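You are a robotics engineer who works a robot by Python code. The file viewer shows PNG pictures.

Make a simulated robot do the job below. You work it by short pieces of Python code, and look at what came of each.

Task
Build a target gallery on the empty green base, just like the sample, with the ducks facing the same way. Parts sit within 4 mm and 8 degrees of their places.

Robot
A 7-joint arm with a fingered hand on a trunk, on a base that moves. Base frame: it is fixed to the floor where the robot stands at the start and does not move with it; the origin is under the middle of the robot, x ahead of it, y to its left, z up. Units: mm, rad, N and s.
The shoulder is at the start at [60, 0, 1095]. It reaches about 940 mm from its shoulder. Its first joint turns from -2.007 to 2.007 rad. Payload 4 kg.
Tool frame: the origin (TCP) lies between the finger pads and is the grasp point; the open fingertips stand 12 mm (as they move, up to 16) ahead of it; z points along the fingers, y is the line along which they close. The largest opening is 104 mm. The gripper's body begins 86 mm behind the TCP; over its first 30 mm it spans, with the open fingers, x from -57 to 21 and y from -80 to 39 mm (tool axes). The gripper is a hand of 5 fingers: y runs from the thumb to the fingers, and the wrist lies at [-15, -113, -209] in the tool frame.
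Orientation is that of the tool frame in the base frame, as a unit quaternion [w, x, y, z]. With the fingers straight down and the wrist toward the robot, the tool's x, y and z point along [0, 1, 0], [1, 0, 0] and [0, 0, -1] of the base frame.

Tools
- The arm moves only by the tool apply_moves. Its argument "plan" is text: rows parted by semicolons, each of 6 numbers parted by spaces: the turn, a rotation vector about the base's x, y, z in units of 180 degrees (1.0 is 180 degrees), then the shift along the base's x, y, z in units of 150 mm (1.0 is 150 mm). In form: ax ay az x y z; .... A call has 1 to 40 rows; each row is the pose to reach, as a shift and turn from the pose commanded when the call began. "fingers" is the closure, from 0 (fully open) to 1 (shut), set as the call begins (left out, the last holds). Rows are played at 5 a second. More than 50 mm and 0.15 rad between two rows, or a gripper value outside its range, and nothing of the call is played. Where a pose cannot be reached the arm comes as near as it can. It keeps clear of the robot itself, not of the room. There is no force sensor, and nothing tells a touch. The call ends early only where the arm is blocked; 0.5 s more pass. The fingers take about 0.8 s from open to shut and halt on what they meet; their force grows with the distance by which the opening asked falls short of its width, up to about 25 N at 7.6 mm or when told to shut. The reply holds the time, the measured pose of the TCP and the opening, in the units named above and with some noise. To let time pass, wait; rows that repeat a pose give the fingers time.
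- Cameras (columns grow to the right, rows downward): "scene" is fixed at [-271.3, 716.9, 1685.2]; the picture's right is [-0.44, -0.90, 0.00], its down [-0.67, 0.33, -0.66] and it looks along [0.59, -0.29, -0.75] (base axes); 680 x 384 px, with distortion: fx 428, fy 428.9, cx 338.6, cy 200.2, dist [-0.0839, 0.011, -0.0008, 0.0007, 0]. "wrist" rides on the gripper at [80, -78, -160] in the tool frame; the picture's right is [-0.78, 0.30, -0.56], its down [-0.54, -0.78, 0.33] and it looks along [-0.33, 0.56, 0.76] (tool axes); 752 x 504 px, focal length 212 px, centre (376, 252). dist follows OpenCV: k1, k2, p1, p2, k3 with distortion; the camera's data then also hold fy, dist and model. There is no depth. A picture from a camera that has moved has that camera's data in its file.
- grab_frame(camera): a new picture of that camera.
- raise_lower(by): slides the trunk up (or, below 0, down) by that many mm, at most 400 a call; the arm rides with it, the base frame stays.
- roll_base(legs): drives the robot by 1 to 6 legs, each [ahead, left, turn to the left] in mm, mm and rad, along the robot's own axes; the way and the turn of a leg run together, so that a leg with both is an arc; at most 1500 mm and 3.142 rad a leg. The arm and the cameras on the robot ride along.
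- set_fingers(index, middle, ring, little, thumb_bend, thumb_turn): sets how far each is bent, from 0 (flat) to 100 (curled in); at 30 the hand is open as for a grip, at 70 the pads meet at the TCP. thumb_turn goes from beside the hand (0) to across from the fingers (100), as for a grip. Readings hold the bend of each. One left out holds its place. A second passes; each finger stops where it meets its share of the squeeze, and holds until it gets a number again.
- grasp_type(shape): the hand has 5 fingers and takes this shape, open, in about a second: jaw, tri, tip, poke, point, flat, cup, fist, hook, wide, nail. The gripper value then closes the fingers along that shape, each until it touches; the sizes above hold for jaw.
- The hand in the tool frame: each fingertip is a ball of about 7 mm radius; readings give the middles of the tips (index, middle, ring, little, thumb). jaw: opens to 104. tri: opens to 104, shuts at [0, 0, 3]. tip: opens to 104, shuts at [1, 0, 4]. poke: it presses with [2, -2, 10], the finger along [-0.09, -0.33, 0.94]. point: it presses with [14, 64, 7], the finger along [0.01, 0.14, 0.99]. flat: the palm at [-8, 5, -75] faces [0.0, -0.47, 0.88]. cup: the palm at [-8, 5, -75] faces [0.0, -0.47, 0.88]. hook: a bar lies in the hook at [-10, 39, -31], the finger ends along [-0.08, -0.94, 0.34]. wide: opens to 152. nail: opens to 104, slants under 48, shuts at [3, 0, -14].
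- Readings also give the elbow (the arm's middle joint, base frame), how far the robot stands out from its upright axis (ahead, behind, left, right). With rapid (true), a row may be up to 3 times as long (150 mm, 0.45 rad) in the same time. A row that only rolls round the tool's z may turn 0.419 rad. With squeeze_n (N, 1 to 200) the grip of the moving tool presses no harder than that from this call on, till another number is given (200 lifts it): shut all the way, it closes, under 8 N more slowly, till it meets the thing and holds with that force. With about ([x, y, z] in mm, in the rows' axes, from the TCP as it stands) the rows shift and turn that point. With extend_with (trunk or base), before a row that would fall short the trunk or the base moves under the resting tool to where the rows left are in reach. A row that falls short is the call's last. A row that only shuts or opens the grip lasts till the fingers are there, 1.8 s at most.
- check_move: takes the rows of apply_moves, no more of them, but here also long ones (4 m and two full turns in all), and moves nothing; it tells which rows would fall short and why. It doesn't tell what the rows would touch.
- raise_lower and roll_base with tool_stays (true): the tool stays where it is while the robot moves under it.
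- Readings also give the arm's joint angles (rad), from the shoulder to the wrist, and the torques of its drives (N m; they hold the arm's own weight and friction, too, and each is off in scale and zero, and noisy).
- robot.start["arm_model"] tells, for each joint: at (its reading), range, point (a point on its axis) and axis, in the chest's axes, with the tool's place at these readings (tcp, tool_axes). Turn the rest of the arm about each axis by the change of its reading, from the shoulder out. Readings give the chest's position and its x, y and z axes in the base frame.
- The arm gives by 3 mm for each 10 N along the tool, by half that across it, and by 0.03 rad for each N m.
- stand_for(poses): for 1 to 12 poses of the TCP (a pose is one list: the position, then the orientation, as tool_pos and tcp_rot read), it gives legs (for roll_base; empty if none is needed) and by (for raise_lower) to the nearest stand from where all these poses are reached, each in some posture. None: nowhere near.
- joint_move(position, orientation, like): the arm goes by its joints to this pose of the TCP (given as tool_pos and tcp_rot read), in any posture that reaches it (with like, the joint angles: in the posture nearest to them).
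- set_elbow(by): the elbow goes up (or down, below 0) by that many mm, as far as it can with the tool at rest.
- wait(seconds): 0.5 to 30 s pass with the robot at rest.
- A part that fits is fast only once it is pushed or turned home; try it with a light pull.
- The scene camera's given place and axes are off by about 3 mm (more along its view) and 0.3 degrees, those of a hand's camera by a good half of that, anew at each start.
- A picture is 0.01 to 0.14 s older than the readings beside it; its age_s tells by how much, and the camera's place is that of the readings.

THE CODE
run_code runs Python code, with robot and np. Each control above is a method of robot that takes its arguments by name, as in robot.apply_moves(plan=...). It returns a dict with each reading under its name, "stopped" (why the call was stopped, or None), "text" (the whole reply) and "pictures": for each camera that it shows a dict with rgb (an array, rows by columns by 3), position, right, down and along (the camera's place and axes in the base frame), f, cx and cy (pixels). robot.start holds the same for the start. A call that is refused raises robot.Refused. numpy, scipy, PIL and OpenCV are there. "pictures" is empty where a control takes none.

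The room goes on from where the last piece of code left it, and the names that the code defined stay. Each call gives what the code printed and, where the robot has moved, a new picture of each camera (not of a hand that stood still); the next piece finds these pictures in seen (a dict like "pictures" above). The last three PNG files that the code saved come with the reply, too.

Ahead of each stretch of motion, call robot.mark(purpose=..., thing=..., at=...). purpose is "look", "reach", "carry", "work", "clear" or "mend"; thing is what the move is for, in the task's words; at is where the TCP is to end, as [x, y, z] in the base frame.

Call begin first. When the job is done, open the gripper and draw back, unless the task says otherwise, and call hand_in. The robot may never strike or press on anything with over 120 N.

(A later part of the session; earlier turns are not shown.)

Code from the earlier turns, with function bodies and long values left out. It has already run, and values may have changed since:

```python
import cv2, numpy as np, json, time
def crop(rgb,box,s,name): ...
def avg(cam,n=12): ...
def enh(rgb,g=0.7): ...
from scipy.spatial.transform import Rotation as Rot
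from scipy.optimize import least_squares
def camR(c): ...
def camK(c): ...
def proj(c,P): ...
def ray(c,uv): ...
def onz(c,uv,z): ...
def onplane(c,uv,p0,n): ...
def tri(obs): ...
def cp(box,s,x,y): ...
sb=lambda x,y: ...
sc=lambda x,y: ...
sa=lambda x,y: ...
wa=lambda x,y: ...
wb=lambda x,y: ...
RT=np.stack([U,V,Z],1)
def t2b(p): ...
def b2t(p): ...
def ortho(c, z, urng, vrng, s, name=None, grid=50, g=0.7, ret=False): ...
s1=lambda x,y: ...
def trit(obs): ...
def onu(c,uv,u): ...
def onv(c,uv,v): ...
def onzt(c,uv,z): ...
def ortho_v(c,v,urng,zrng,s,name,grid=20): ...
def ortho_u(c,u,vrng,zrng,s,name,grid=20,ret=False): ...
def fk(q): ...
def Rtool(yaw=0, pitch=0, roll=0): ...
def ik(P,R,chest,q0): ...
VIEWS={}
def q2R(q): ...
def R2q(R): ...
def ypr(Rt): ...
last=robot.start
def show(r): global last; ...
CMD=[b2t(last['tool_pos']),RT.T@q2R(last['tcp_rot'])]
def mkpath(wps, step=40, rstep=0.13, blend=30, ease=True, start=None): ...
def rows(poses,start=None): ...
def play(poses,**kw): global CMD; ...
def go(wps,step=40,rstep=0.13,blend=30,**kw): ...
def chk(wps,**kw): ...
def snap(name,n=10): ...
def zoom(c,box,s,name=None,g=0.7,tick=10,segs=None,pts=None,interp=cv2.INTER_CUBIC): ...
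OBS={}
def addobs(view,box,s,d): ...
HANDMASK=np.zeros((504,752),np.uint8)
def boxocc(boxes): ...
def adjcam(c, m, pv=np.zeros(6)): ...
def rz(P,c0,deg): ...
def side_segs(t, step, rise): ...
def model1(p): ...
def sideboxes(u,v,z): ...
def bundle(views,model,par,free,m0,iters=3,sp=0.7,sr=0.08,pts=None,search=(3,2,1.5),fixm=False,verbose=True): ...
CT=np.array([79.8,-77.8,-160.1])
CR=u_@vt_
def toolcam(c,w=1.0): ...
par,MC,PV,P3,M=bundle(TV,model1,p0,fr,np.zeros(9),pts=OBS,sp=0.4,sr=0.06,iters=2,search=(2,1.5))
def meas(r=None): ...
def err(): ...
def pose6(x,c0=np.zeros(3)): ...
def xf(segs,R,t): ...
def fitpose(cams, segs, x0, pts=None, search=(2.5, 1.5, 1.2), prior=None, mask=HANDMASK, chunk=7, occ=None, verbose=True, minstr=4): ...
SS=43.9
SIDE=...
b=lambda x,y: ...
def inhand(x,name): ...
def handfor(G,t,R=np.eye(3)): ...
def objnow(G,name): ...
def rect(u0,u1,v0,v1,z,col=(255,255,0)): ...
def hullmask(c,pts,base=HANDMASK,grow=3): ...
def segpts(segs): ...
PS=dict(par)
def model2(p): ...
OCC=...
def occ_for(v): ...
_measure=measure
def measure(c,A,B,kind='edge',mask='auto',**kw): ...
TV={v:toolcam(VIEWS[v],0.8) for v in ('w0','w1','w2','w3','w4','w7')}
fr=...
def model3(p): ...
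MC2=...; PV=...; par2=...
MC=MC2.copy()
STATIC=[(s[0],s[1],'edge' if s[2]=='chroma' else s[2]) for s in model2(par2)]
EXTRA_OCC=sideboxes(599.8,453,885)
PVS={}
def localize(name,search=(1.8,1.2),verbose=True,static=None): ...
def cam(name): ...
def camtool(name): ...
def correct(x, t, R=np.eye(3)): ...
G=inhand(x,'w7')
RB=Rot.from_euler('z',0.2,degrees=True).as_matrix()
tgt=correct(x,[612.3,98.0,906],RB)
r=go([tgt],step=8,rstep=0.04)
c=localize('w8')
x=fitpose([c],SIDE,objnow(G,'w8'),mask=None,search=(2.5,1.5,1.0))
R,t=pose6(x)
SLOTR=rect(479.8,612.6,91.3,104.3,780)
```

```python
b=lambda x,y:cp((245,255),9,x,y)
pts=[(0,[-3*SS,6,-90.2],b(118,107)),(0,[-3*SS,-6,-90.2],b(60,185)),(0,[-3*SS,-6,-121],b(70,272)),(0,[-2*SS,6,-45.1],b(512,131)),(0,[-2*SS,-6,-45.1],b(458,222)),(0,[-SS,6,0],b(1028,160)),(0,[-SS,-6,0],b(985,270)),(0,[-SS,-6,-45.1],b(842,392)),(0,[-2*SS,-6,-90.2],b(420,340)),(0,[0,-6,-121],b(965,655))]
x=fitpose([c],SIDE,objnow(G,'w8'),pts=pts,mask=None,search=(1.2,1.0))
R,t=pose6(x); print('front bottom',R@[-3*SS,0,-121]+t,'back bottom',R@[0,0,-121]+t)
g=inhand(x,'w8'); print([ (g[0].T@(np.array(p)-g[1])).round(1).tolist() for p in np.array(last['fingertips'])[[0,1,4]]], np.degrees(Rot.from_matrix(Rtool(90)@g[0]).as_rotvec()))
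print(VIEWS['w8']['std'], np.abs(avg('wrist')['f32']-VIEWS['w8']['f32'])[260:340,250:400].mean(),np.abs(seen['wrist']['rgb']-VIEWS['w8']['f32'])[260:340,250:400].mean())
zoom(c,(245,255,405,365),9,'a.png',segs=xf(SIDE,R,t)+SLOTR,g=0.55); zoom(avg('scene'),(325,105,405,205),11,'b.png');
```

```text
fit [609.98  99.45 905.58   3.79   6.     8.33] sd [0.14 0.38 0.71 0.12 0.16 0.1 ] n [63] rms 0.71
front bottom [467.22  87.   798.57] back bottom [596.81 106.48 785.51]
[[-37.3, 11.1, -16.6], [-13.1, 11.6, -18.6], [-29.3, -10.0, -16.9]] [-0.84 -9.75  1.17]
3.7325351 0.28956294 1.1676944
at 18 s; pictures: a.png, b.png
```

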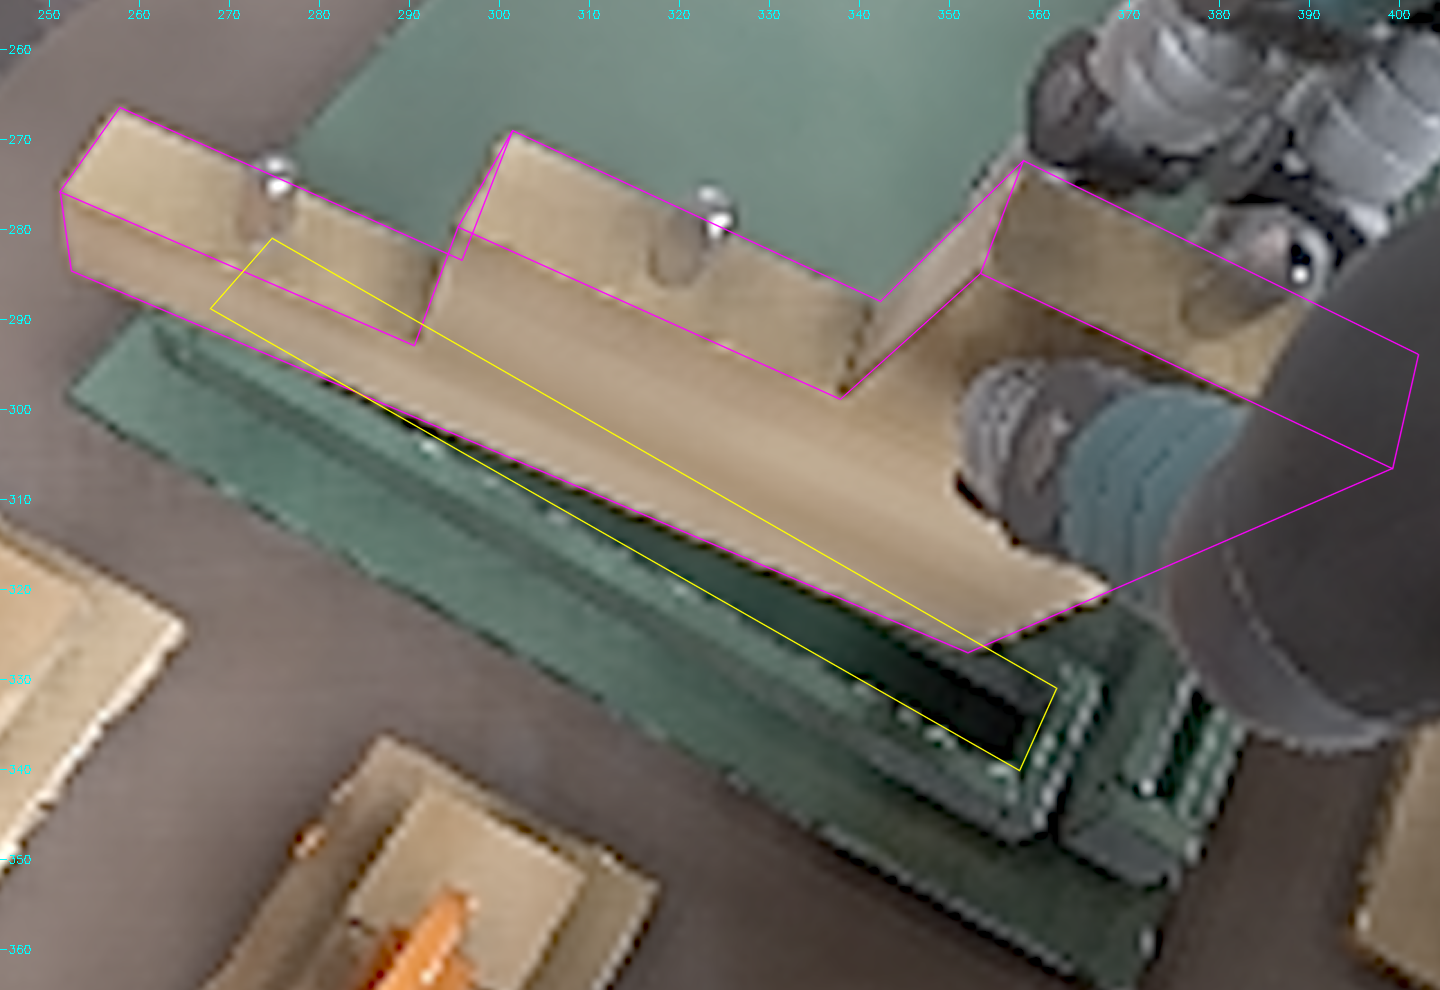

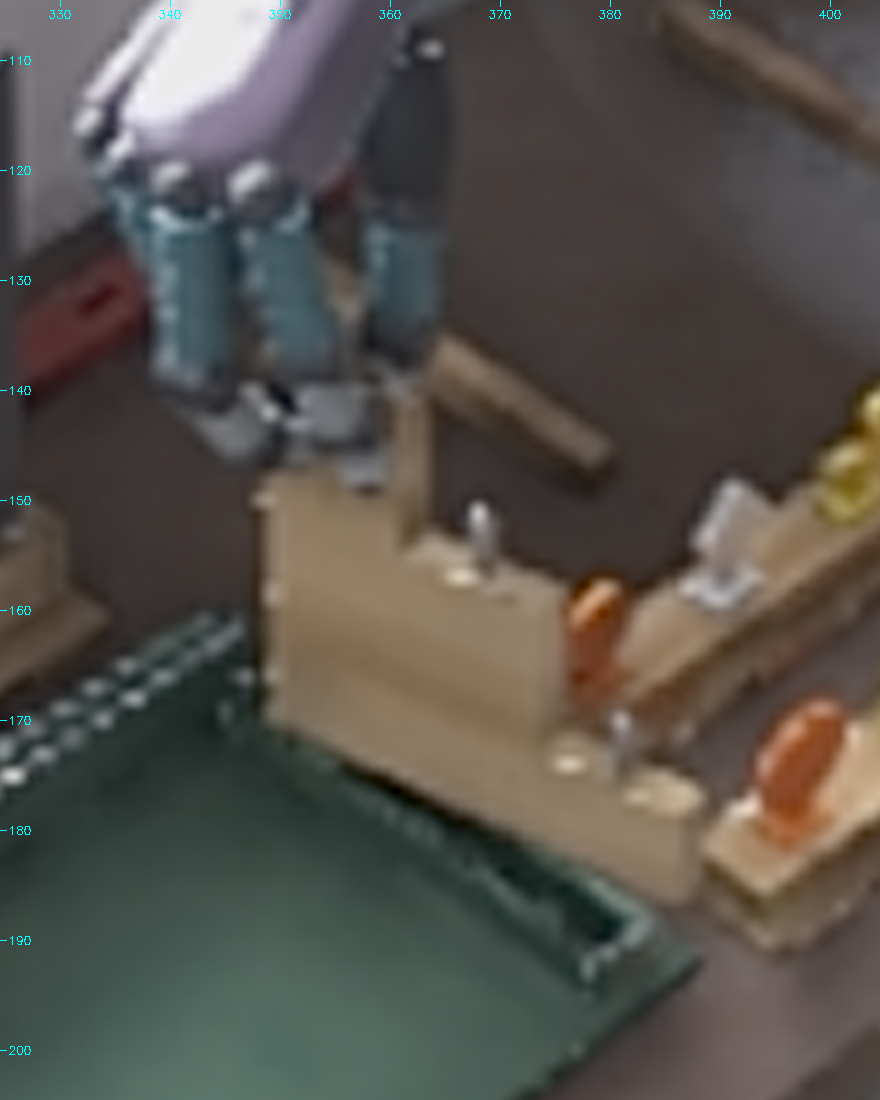

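```python
def refit_side(name,G,show_=True,slot=None,box=(235,245,405,365)):
    x=objnow(G,name); VIEWS[name]['mask']=hullmask(cam(name),segpts(xf(SIDE,*pose6(x))),grow=10); c=localize(name,verbose=False); x=objnow(G,name)
    # coarse search over turns about the grip, by edge strength
    img=c['f32']; gx=np.stack([cv2.Sobel(cv2.GaussianBlur(img[...,k],(0,0),0.8),cv2.CV_32F,1,0)/8 for k in range(3)],-1); gy=np.stack([cv2.Sobel(cv2.GaussianBlur(img[...,k],(0,0),0.8),cv2.CV_32F,0,1)/8 for k in range(3)],-1)
    A=np.array([s[0] for s in SIDE],float);B=np.array([s[1] for s in SIDE],float); n=np.maximum((np.linalg.norm(B-A,axis=1)/4).astype(int),2)
    P=np.concatenate([A[i]+np.linspace(.1,.9,n[i])[:,None]*(B[i]-A[i]) for i in range(len(A))]); D=np.concatenate([np.tile((B[i]-A[i])/np.linalg.norm(B[i]-A[i]),(n[i],1)) for i in range(len(A))])
    R0,t0=pose6(x); piv=camtool(name)[0]+[0,0,-3]
    def mk(d):
        Dd=Rot.from_rotvec(np.radians(d[:3])).as_matrix(); return Dd@R0, piv+Dd@(t0-piv)+d[3:]
    def score(d):
        R,t=mk(d); uv=proj(c,t2b(P@R.T+t)); e=proj(c,t2b((P+D)@R.T+t))-uv; e/=np.linalg.norm(e,axis=1)[:,None]
        xi=np.clip(np.round(uv[:,0]).astype(int),0,751); yi=np.clip(np.round(uv[:,1]).astype(int),0,503)
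        g=np.linalg.norm(-gx[yi,xi]*e[:,1:2]+gy[yi,xi]*e[:,0:1],axis=1); return -np.minimum(g,25).mean()
    from scipy.optimize import differential_evolution
    s=differential_evolution(score,[(-6,6),(-12,12),(-10,10),(-4,4),(-3,3),(-3,3)],seed=1,maxiter=120,popsize=25,tol=1e-4,polish=False,x0=np.zeros(6))
    R,t=mk(s.x); x=fitpose([c],SIDE,np.r_[t,np.degrees(Rot.from_matrix(R).as_rotvec())],mask=None,search=(1.3,1.0)); R,t=pose6(x)
    g=inhand(x,name); print('change in hand',np.degrees(Rot.from_matrix(R@R0.T).as_rotvec()),'front bottom',R@[-3*SS,0,-121]+t,'back bottom',R@[0,0,-121]+t)
    print('tips on piece',[(g[0].T@(np.array(p)-g[1])).round(1).tolist() for p in np.array(last['fingertips'])[[0,1,4]]])
    if show_: zoom(c,box,8,'a.png',segs=xf(SIDE,R,t)+(slot or []),g=0.55)
    return x,g
G=g
tgt=correct(x,[612.3,98.0,912],RB); print(tgt[0],ypr(tgt[1]))
r=go([tgt],step=8,rstep=0.05,squeeze_n=10); print(r['fingertips'],r['bend'])
snap('w9'); x,G=refit_side('w9',G,slot=SLOTR)
```

```text
[589.35 101.21 895.61] [88.84  0.68 -9.59]
t 20.0 stop None | tcp(t) [587.98 100.97 896.4 ] ypr [88.83  0.74 -9.63] w 4.4 | q [0.986, 1.344, 1.328, 1.445, -0.618, 1.274, -1.264] elbow [ 321. -153. 1170.]
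   err [-1.38 -0.25  0.79] [ 0.07  0.04 -0.01] rows 5 torq [0.88, -19.49, 6.99, -1.57, 0.85, -0.09, -0.02]
[[9.1, 8.3, 3.7], [-8.6, 9.5, 4.7], [-25.4, -4.0, -65.8], [-36.6, -5.4, -69.4], [0.5, -13.1, 3.2]] [68.0, 68.0, 100.0, 100.0, 67.0, 100.0]
fit [613.18 102.59 911.09  -0.26  -1.86   7.05] sd [0.29 0.49 1.1  0.15 0.25 0.12] n [62] rms 0.69
change in hand [-0.29 -1.76  6.91] front bottom [486.5   86.11 785.93] back bottom [617.13 102.28 790.16]
tips on piece [[-34.6, 11.8, -15.8], [-17.5, 10.6, -20.3], [-29.2, -10.6, -17.3]]
at 20 s; pictures: scene, wrist, a.png
```

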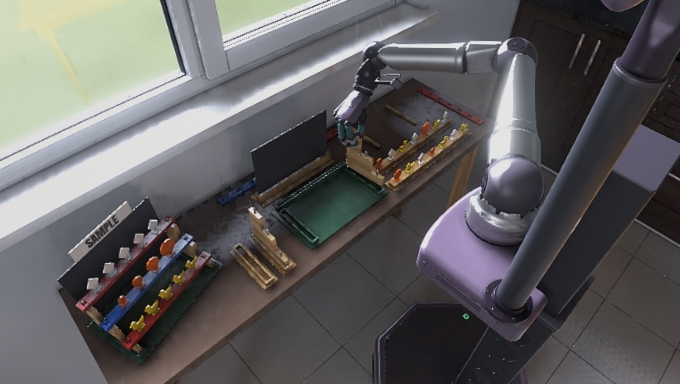

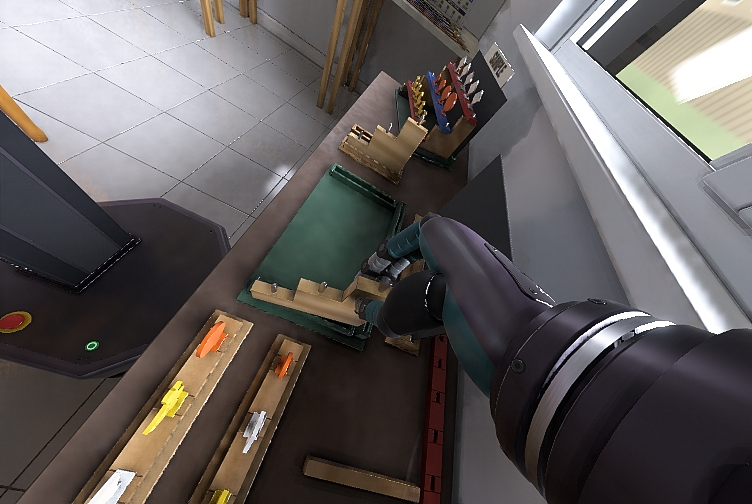

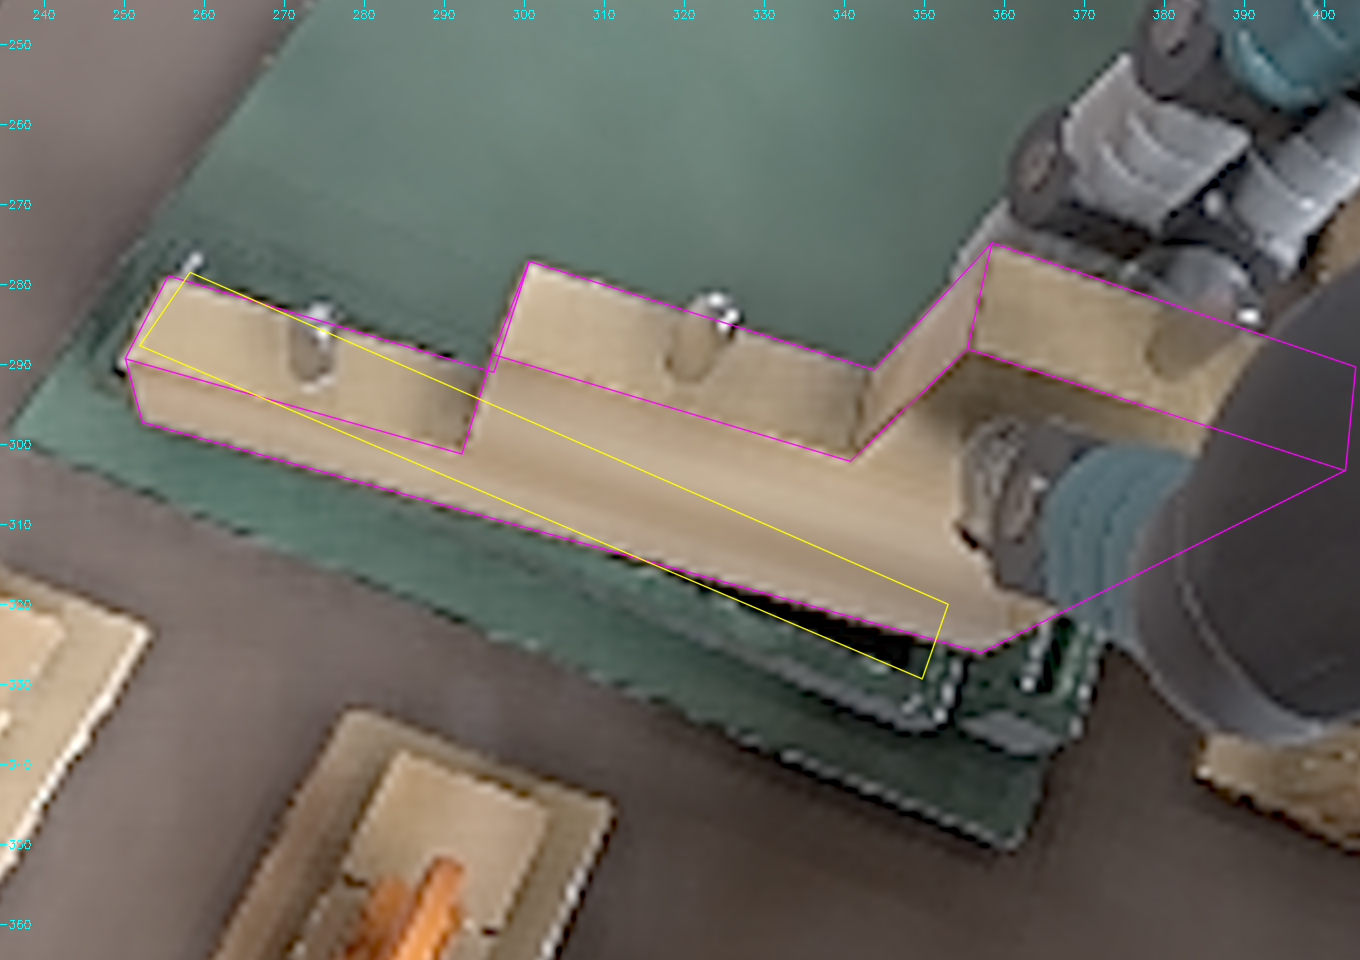

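```python
tgt=correct(x,[612.3,98.0,907],RB); print(tgt[0],ypr(tgt[1]))
r=go([tgt],step=8,rstep=0.04); print(r['fingertips'],r['bend'])
snap('w10'); x,G=refit_side('w10',G,slot=SLOTR)
```

```text
[588.    99.57 892.3 ] [ 81.96   0.78 -11.46]
t 21.5 stop None | tcp(t) [587.29  99.71 893.6 ] ypr [ 82.13   0.56 -11.58] w 4.4 | q [1.011, 1.332, 1.307, 1.47, -0.599, 1.211, -1.176] elbow [ 310. -156. 1175.]
   err [-0.71  0.14  1.3 ] [-0.2   0.15  0.17] rows 5 torq [1.02, -19.02, 6.78, -1.44, 0.82, -0.12, 0.05]
[[10.5, 8.0, 5.5], [-8.6, 9.5, 4.7], [-25.4, -4.0, -65.8], [-36.6, -5.4, -69.4], [0.5, -13.1, 3.2]] [68.0, 68.0, 100.0, 100.0, 67.0, 100.0]
fit [612.07  97.32 907.59  -0.57  -1.12  -0.61] sd [0.29 0.43 1.02 0.14 0.23 0.12] n [64] rms 0.7
change in hand [-0.32 -1.2  -0.97] front bottom [482.76  97.48 784.03] back bottom [614.43  96.1  786.61]
tips on piece [[-36.3, 11.6, -16.9], [-17.4, 10.8, -20.3], [-28.7, -10.6, -17.2]]
at 22 s; pictures: scene, wrist, a.png
```

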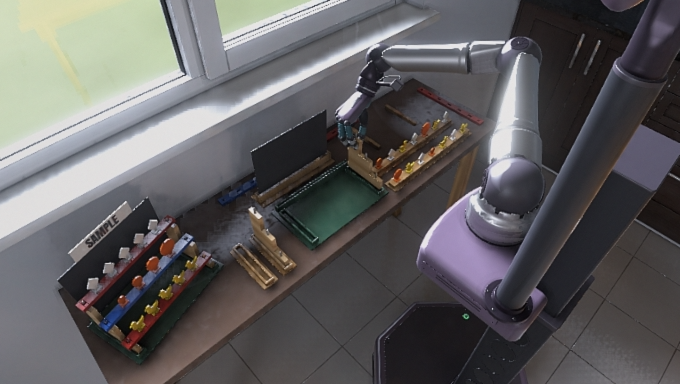

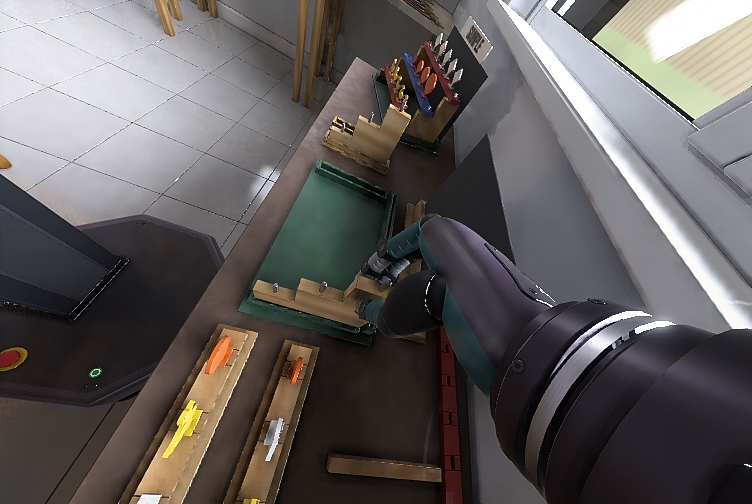

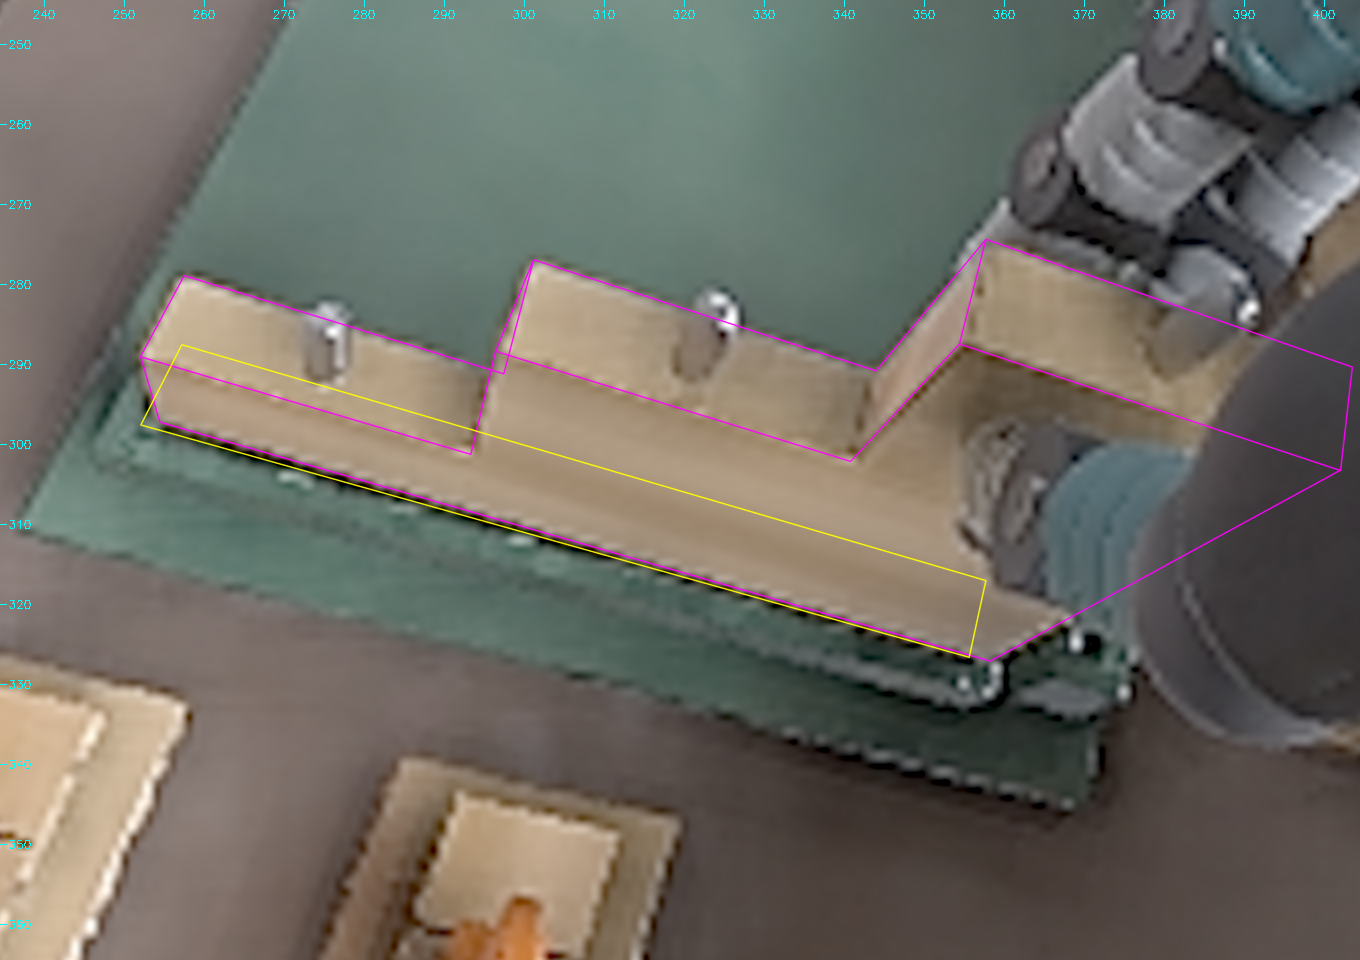

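```python
tgt=correct(x,[612.0,98.1,904.5],RB)
r=go([tgt+(4,),(tgt[0]+[0,0,-12],None,3)],rstep=0.02,blend=1); print(r['fingertips'],r['bend'])
snap('w11'); x,G=refit_side('w11',G,slot=SLOTR)
```

```text
t 23.2 stop None | tcp(t) [586.23  98.99 880.4 ] ypr [ 82.86   1.41 -12.56] w 4.4 | q [0.997, 1.363, 1.29, 1.447, -0.597, 1.222, -1.199] elbow [ 316. -157. 1167.]
   err [-1.38 -1.17  2.69] [ 0.2  -0.12  0.11] rows 7 torq [0.01, -19.04, 6.78, -1.72, 0.87, -0.07, 0.0]
[[10.5, 8.0, 5.5], [-8.6, 9.5, 4.7], [-25.4, -4.0, -65.8], [-36.6, -5.4, -69.4], [0.5, -13.1, 3.2]] [68.0, 68.0, 100.0, 100.0, 67.0, 100.0]
fit [611.79  97.69 894.87   0.32  -0.43   0.24] sd [0.27 0.49 1.09 0.15 0.23 0.12] n [61] rms 0.76
change in hand [-0.11 -0.27  0.13] front bottom [480.99  97.82 772.89] back bottom [612.69  98.38 773.87]
tips on piece [[-36.1, 11.9, -17.7], [-17.3, 11.1, -21.2], [-28.6, -10.3, -18.1]]
at 23 s; pictures: scene, wrist, a.png
```

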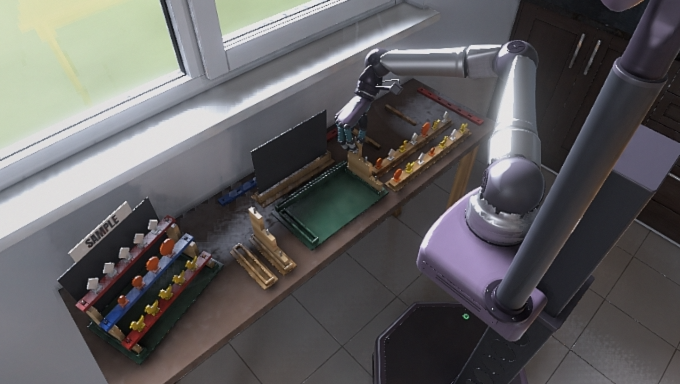

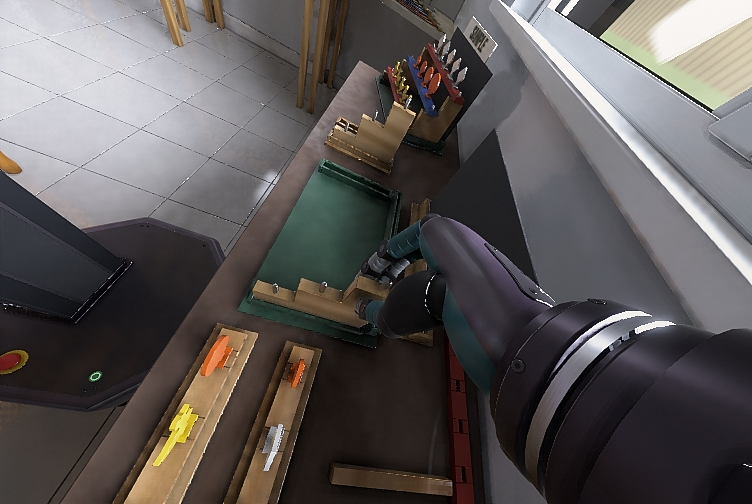

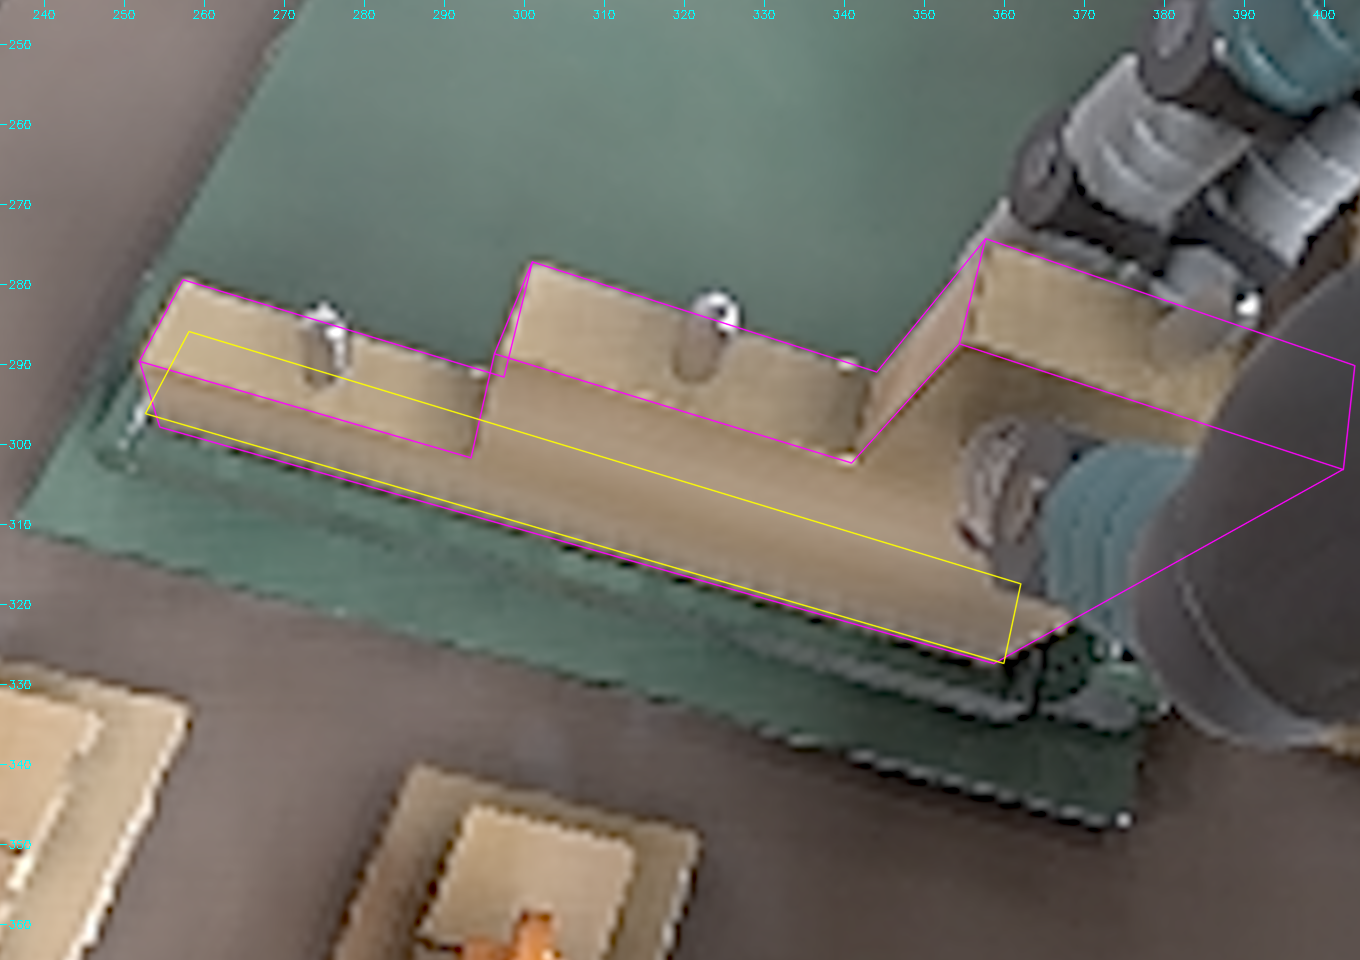

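```python
robot.mark(purpose='work',thing='press the stepped side home in the right slot',at=t2b(meas()[0]+[0,0,-10]).tolist())
r=go([(CMD[0]+[0,0,-15],None,4)]); print(r['fingertips'],r['bend'])
snap('w12'); x,G=refit_side('w12',G,slot=SLOTR)
```

```text
t 24.6 stop None | tcp(t) [585.72 100.08 868.4 ] ypr [ 82.96   1.55 -12.66] w 5.1 | q [0.991, 1.382, 1.274, 1.442, -0.604, 1.21, -1.211] elbow [ 321. -158. 1159.]
   err [-1.89 -0.08  5.69] [ 0.35 -0.03  0.21] rows 5 torq [0.0, -16.1, 3.32, -1.04, -0.4, -0.42, -0.2]
[[9.8, 7.9, 3.9], [-9.3, 10.3, 3.1], [-25.4, -4.0, -65.8], [-36.6, -5.4, -69.4], [-0.8, -12.5, 3.2]] [68.0, 68.0, 100.0, 100.0, 67.0, 100.0]
fit [612.14  99.2  884.98   1.11   0.08   1.42] sd [0.3  0.54 1.24 0.17 0.28 0.14] n [55] rms 0.95
change in hand [0.67 0.43 1.15] front bottom [480.29  98.28 764.14] back bottom [611.95 101.54 764.  ]
tips on piece [[-35.5, 11.0, -18.7], [-16.6, 10.6, -22.0], [-28.2, -10.7, -20.4]]
at 25 s; pictures: scene, wrist, a.png
```

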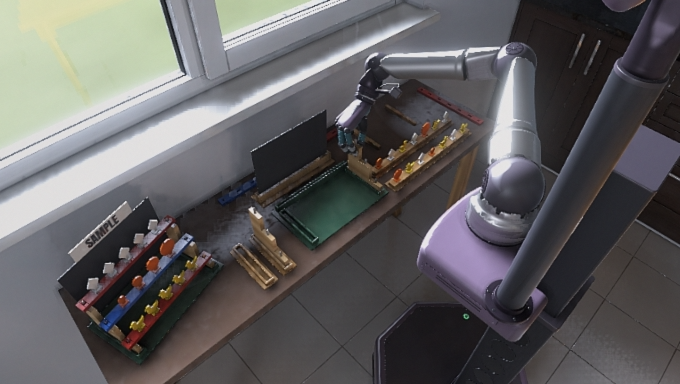

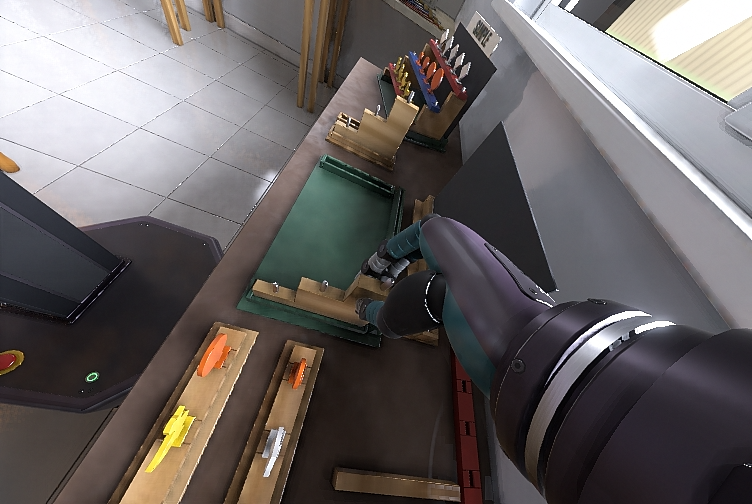

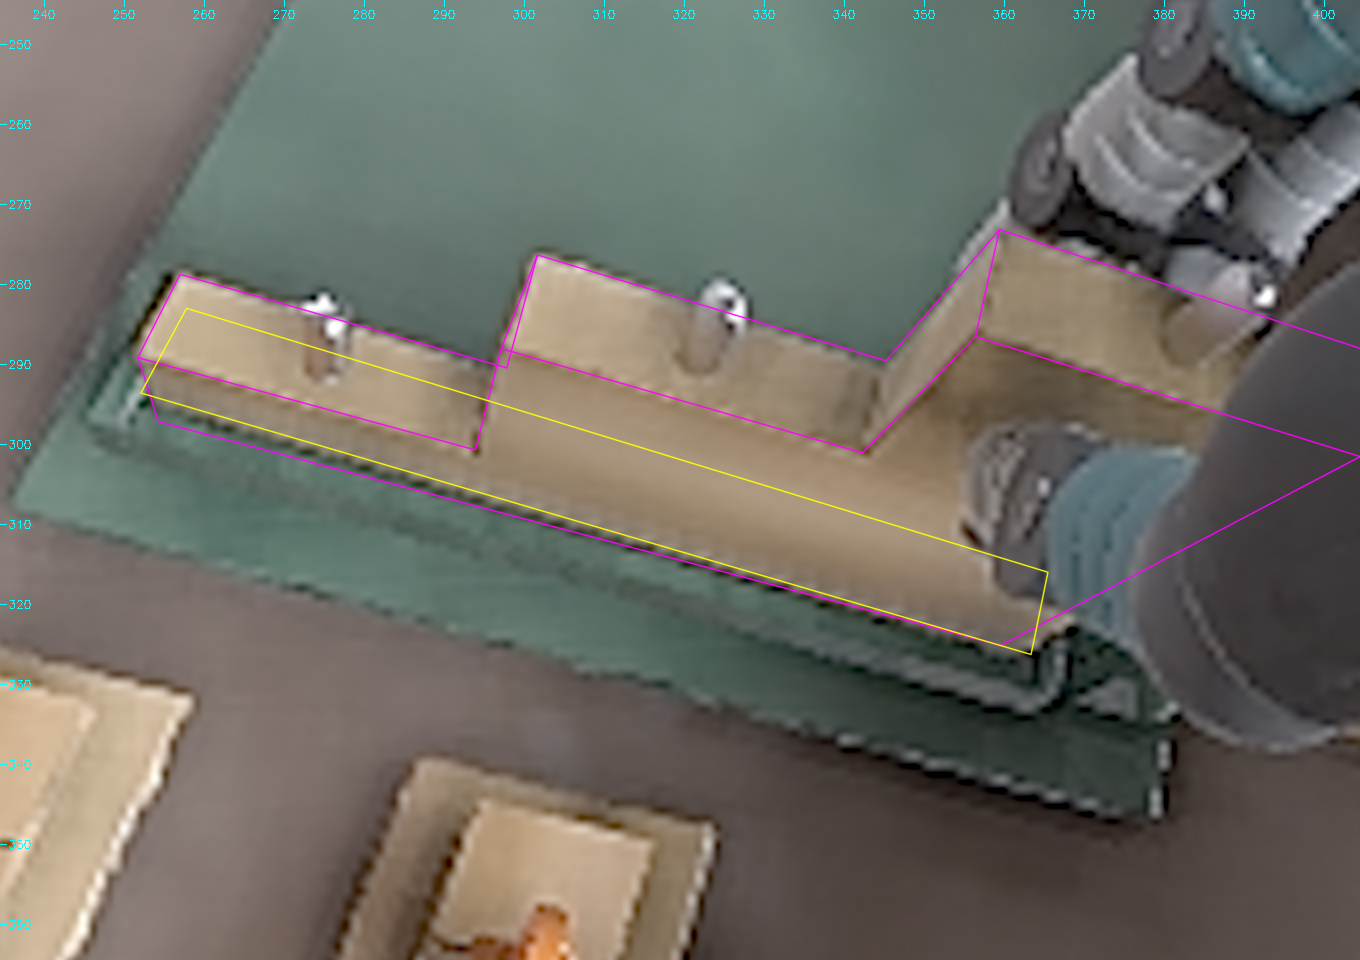

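```python
SIDE_IN=SIDE[:-3]+[([0,-6,0],[0,-6,-100])]
print(fitpose([cam('w12')],SIDE_IN,x,mask=None,search=(1.2,1.0),prior=[5,5,5,2,2,2]))
r=go([(CMD[0]+[0,0,9],None,4)]); print(r['fingertips'],r['bend'])
snap('w13'); SIDE0=SIDE; SIDE=SIDE_IN; x,G=refit_side('w13',G,slot=SLOTR); SIDE=SIDE0
```

```text
fit [612.35  98.88 884.21  -0.51   0.36   0.03] sd [0.31 0.5  1.23 0.32 0.31 0.23] n [43] rms 0.59
[612.35  98.88 884.21  -0.51   0.36   0.03]
t 25.6 stop None | tcp(t) [587.32  98.45 872.2 ] ypr [ 82.86   1.41 -12.56] w 4.6 | q [0.993, 1.372, 1.278, 1.442, -0.599, 1.216, -1.211] elbow [ 317. -155. 1161.]
   err [-0.29 -1.71  0.49] [ 0.2  -0.12  0.11] rows 3 torq [1.02, -20.14, 7.27, -1.13, 1.0, 0.0, 0.04]
[[9.7, 7.8, 4.5], [-8.7, 10.2, 4.3], [-25.4, -4.0, -65.8], [-36.6, -5.4, -69.4], [-0.8, -12.5, 3.2]] [68.0, 68.0, 100.0, 100.0, 67.0, 100.0]
fit [613.46  97.24 887.98  -0.37   0.34  -0.54] sd [0.31 0.51 1.19 0.31 0.3  0.23] n [46] rms 0.66
change in hand [-1.37  0.3  -1.95] front bottom [481.05  97.71 767.75] back bottom [612.74  96.47 766.98]
tips on piece [[-36.1, 10.9, -18.0], [-17.9, 11.4, -21.7], [-27.9, -10.4, -19.6]]
at 26 s; pictures: scene, wrist, a.png
```

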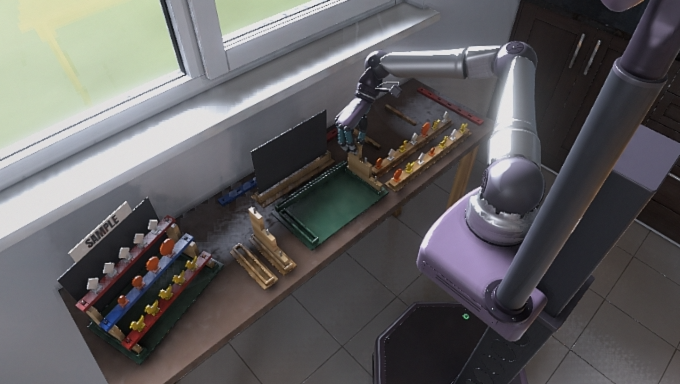

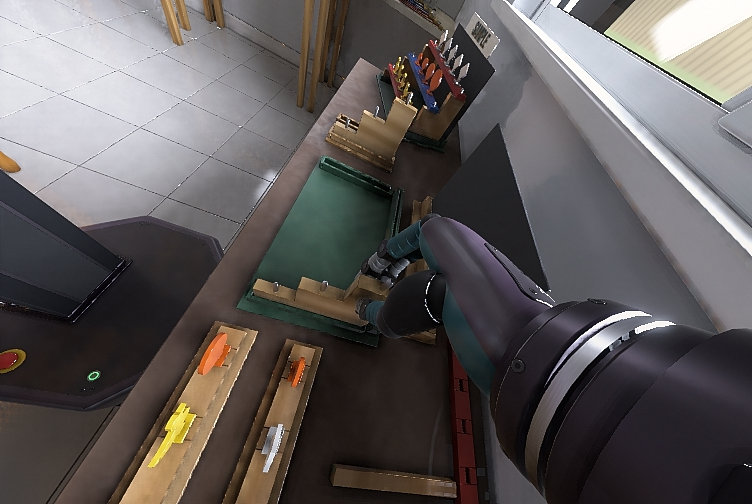

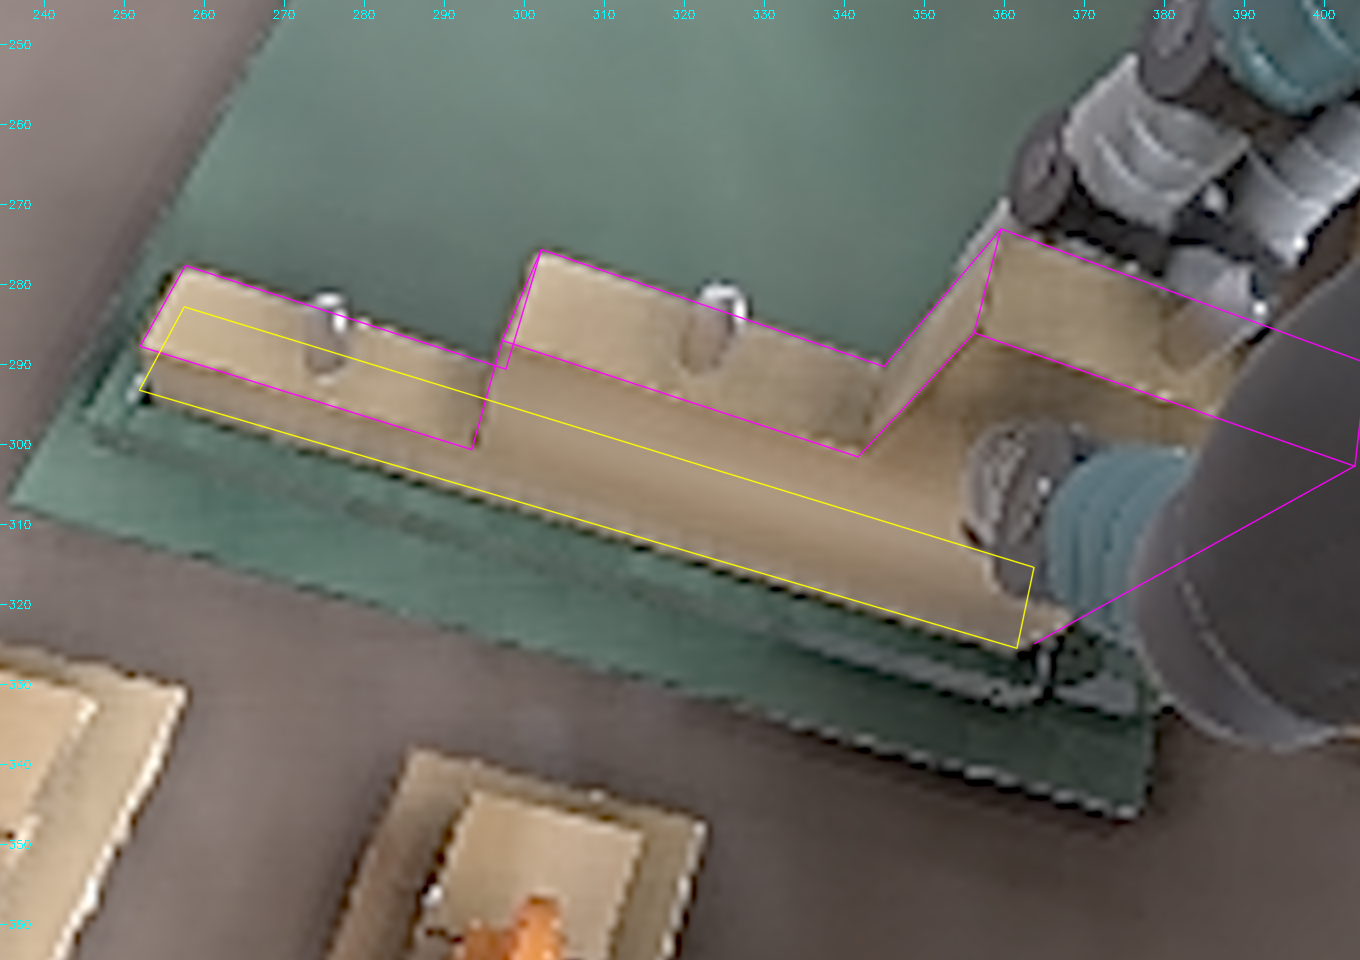

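```python
r=go([(CMD[0]+[-0.3,0.6,-11],None,4)]); 
robot.mark(purpose='clear',thing='stepped side in the right slot',at=t2b([587,99,935]).tolist())
r=play([(CMD[0]+[0,0,3],CMD[1])]+[(CMD[0]+[0,0,4],CMD[1])]*2,fingers=0.68); print(r['fingertips'],r['bend'])
robot.mark(purpose='reach',thing='second stepped side',at=t2b([570,453.5,868]).tolist())
r=go([(CMD[0]+[0,0,75],None,25),([571,380,950],Rtool(90.3)),([571,454,935],None),([571,454,912],None,20)],blend=25); print(r['fingertips'],r['bend'])
snap('w14'); EXTRA_OCC=sideboxes(599.8,453,885)+sideboxes(612.3,98,884.5); c=localize('w14')
x=fitpose([c],SIDE_IN,[599.8,453.5,884.5,0,0,0.3],search=(2,1.2),prior=[3,3,1,1.5,0.5,1.5])
zoom(c,(200,220,420,400),6,'a.png',segs=xf(SIDE_IN,*pose6(x))); zoom(avg('scene'),(325,115,405,205),11,'b.png');
```

```text
t 26.9 stop None | tcp(t) [585.82 100.05 866.2 ] ypr [ 82.84   1.54 -12.67] w 4.8 | q [0.99, 1.382, 1.267, 1.44, -0.602, 1.206, -1.218] elbow [ 321. -155. 1158.]
   err [-1.49 -0.71  5.49] [ 0.33 -0.03  0.1 ] rows 4 torq [0.01, -16.14, 3.42, -0.97, -0.37, -0.47, -0.18]
t 28.0 stop None | tcp(t) [585.46 100.58 866.1 ] ypr [ 82.97   1.44 -12.79] w 34.7 | q [0.991, 1.381, 1.265, 1.445, -0.602, 1.203, -1.215] elbow [ 321. -159. 1159.]
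   err [-1.85 -0.18  1.39] [0.26 0.1  0.22] rows 3 torq [0.36, -18.95, 6.68, -1.47, 0.81, -0.07, 0.0]
[[9.0, 23.7, 4.2], [-9.5, 24.2, 3.6], [-24.7, -6.4, -58.0], [-36.6, -7.6, -65.0], [0.1, -25.1, 2.9]] [57.0, 57.0, 97.0, 98.0, 57.0, 100.0]
t 32.1 stop None | tcp(t) [570.42 456.62 914.4 ] ypr [90.45  0.16 -0.32] w 35.3 | q [0.29, 1.178, 1.229, 1.534, -0.726, 0.723, -0.698] elbow [ 437.   42. 1226.]
   err [-0.58  2.62  2.4 ] [0.16 0.32 0.15] rows 14 torq [1.04, -19.31, 6.75, -2.67, 0.38, -0.7, 0.03]
[[9.0, 23.7, 4.2], [-9.5, 24.2, 3.6], [-24.6, -6.5, -55.3], [-36.6, -7.9, -61.5], [0.2, -23.9, 2.9]] [57.0, 57.0, 95.0, 96.0, 56.0, 100.0]
loc w14 [-0.34  0.18 -0.24] [-0.14 -0.03  0.06] 160
fit [600.25 454.05 884.6    0.27   0.14   0.37] sd [0.31 0.41 0.86 0.38 0.26 0.4 ] n [34] rms 0.47
at 32 s; pictures: scene, wrist, a.png, b.png
```

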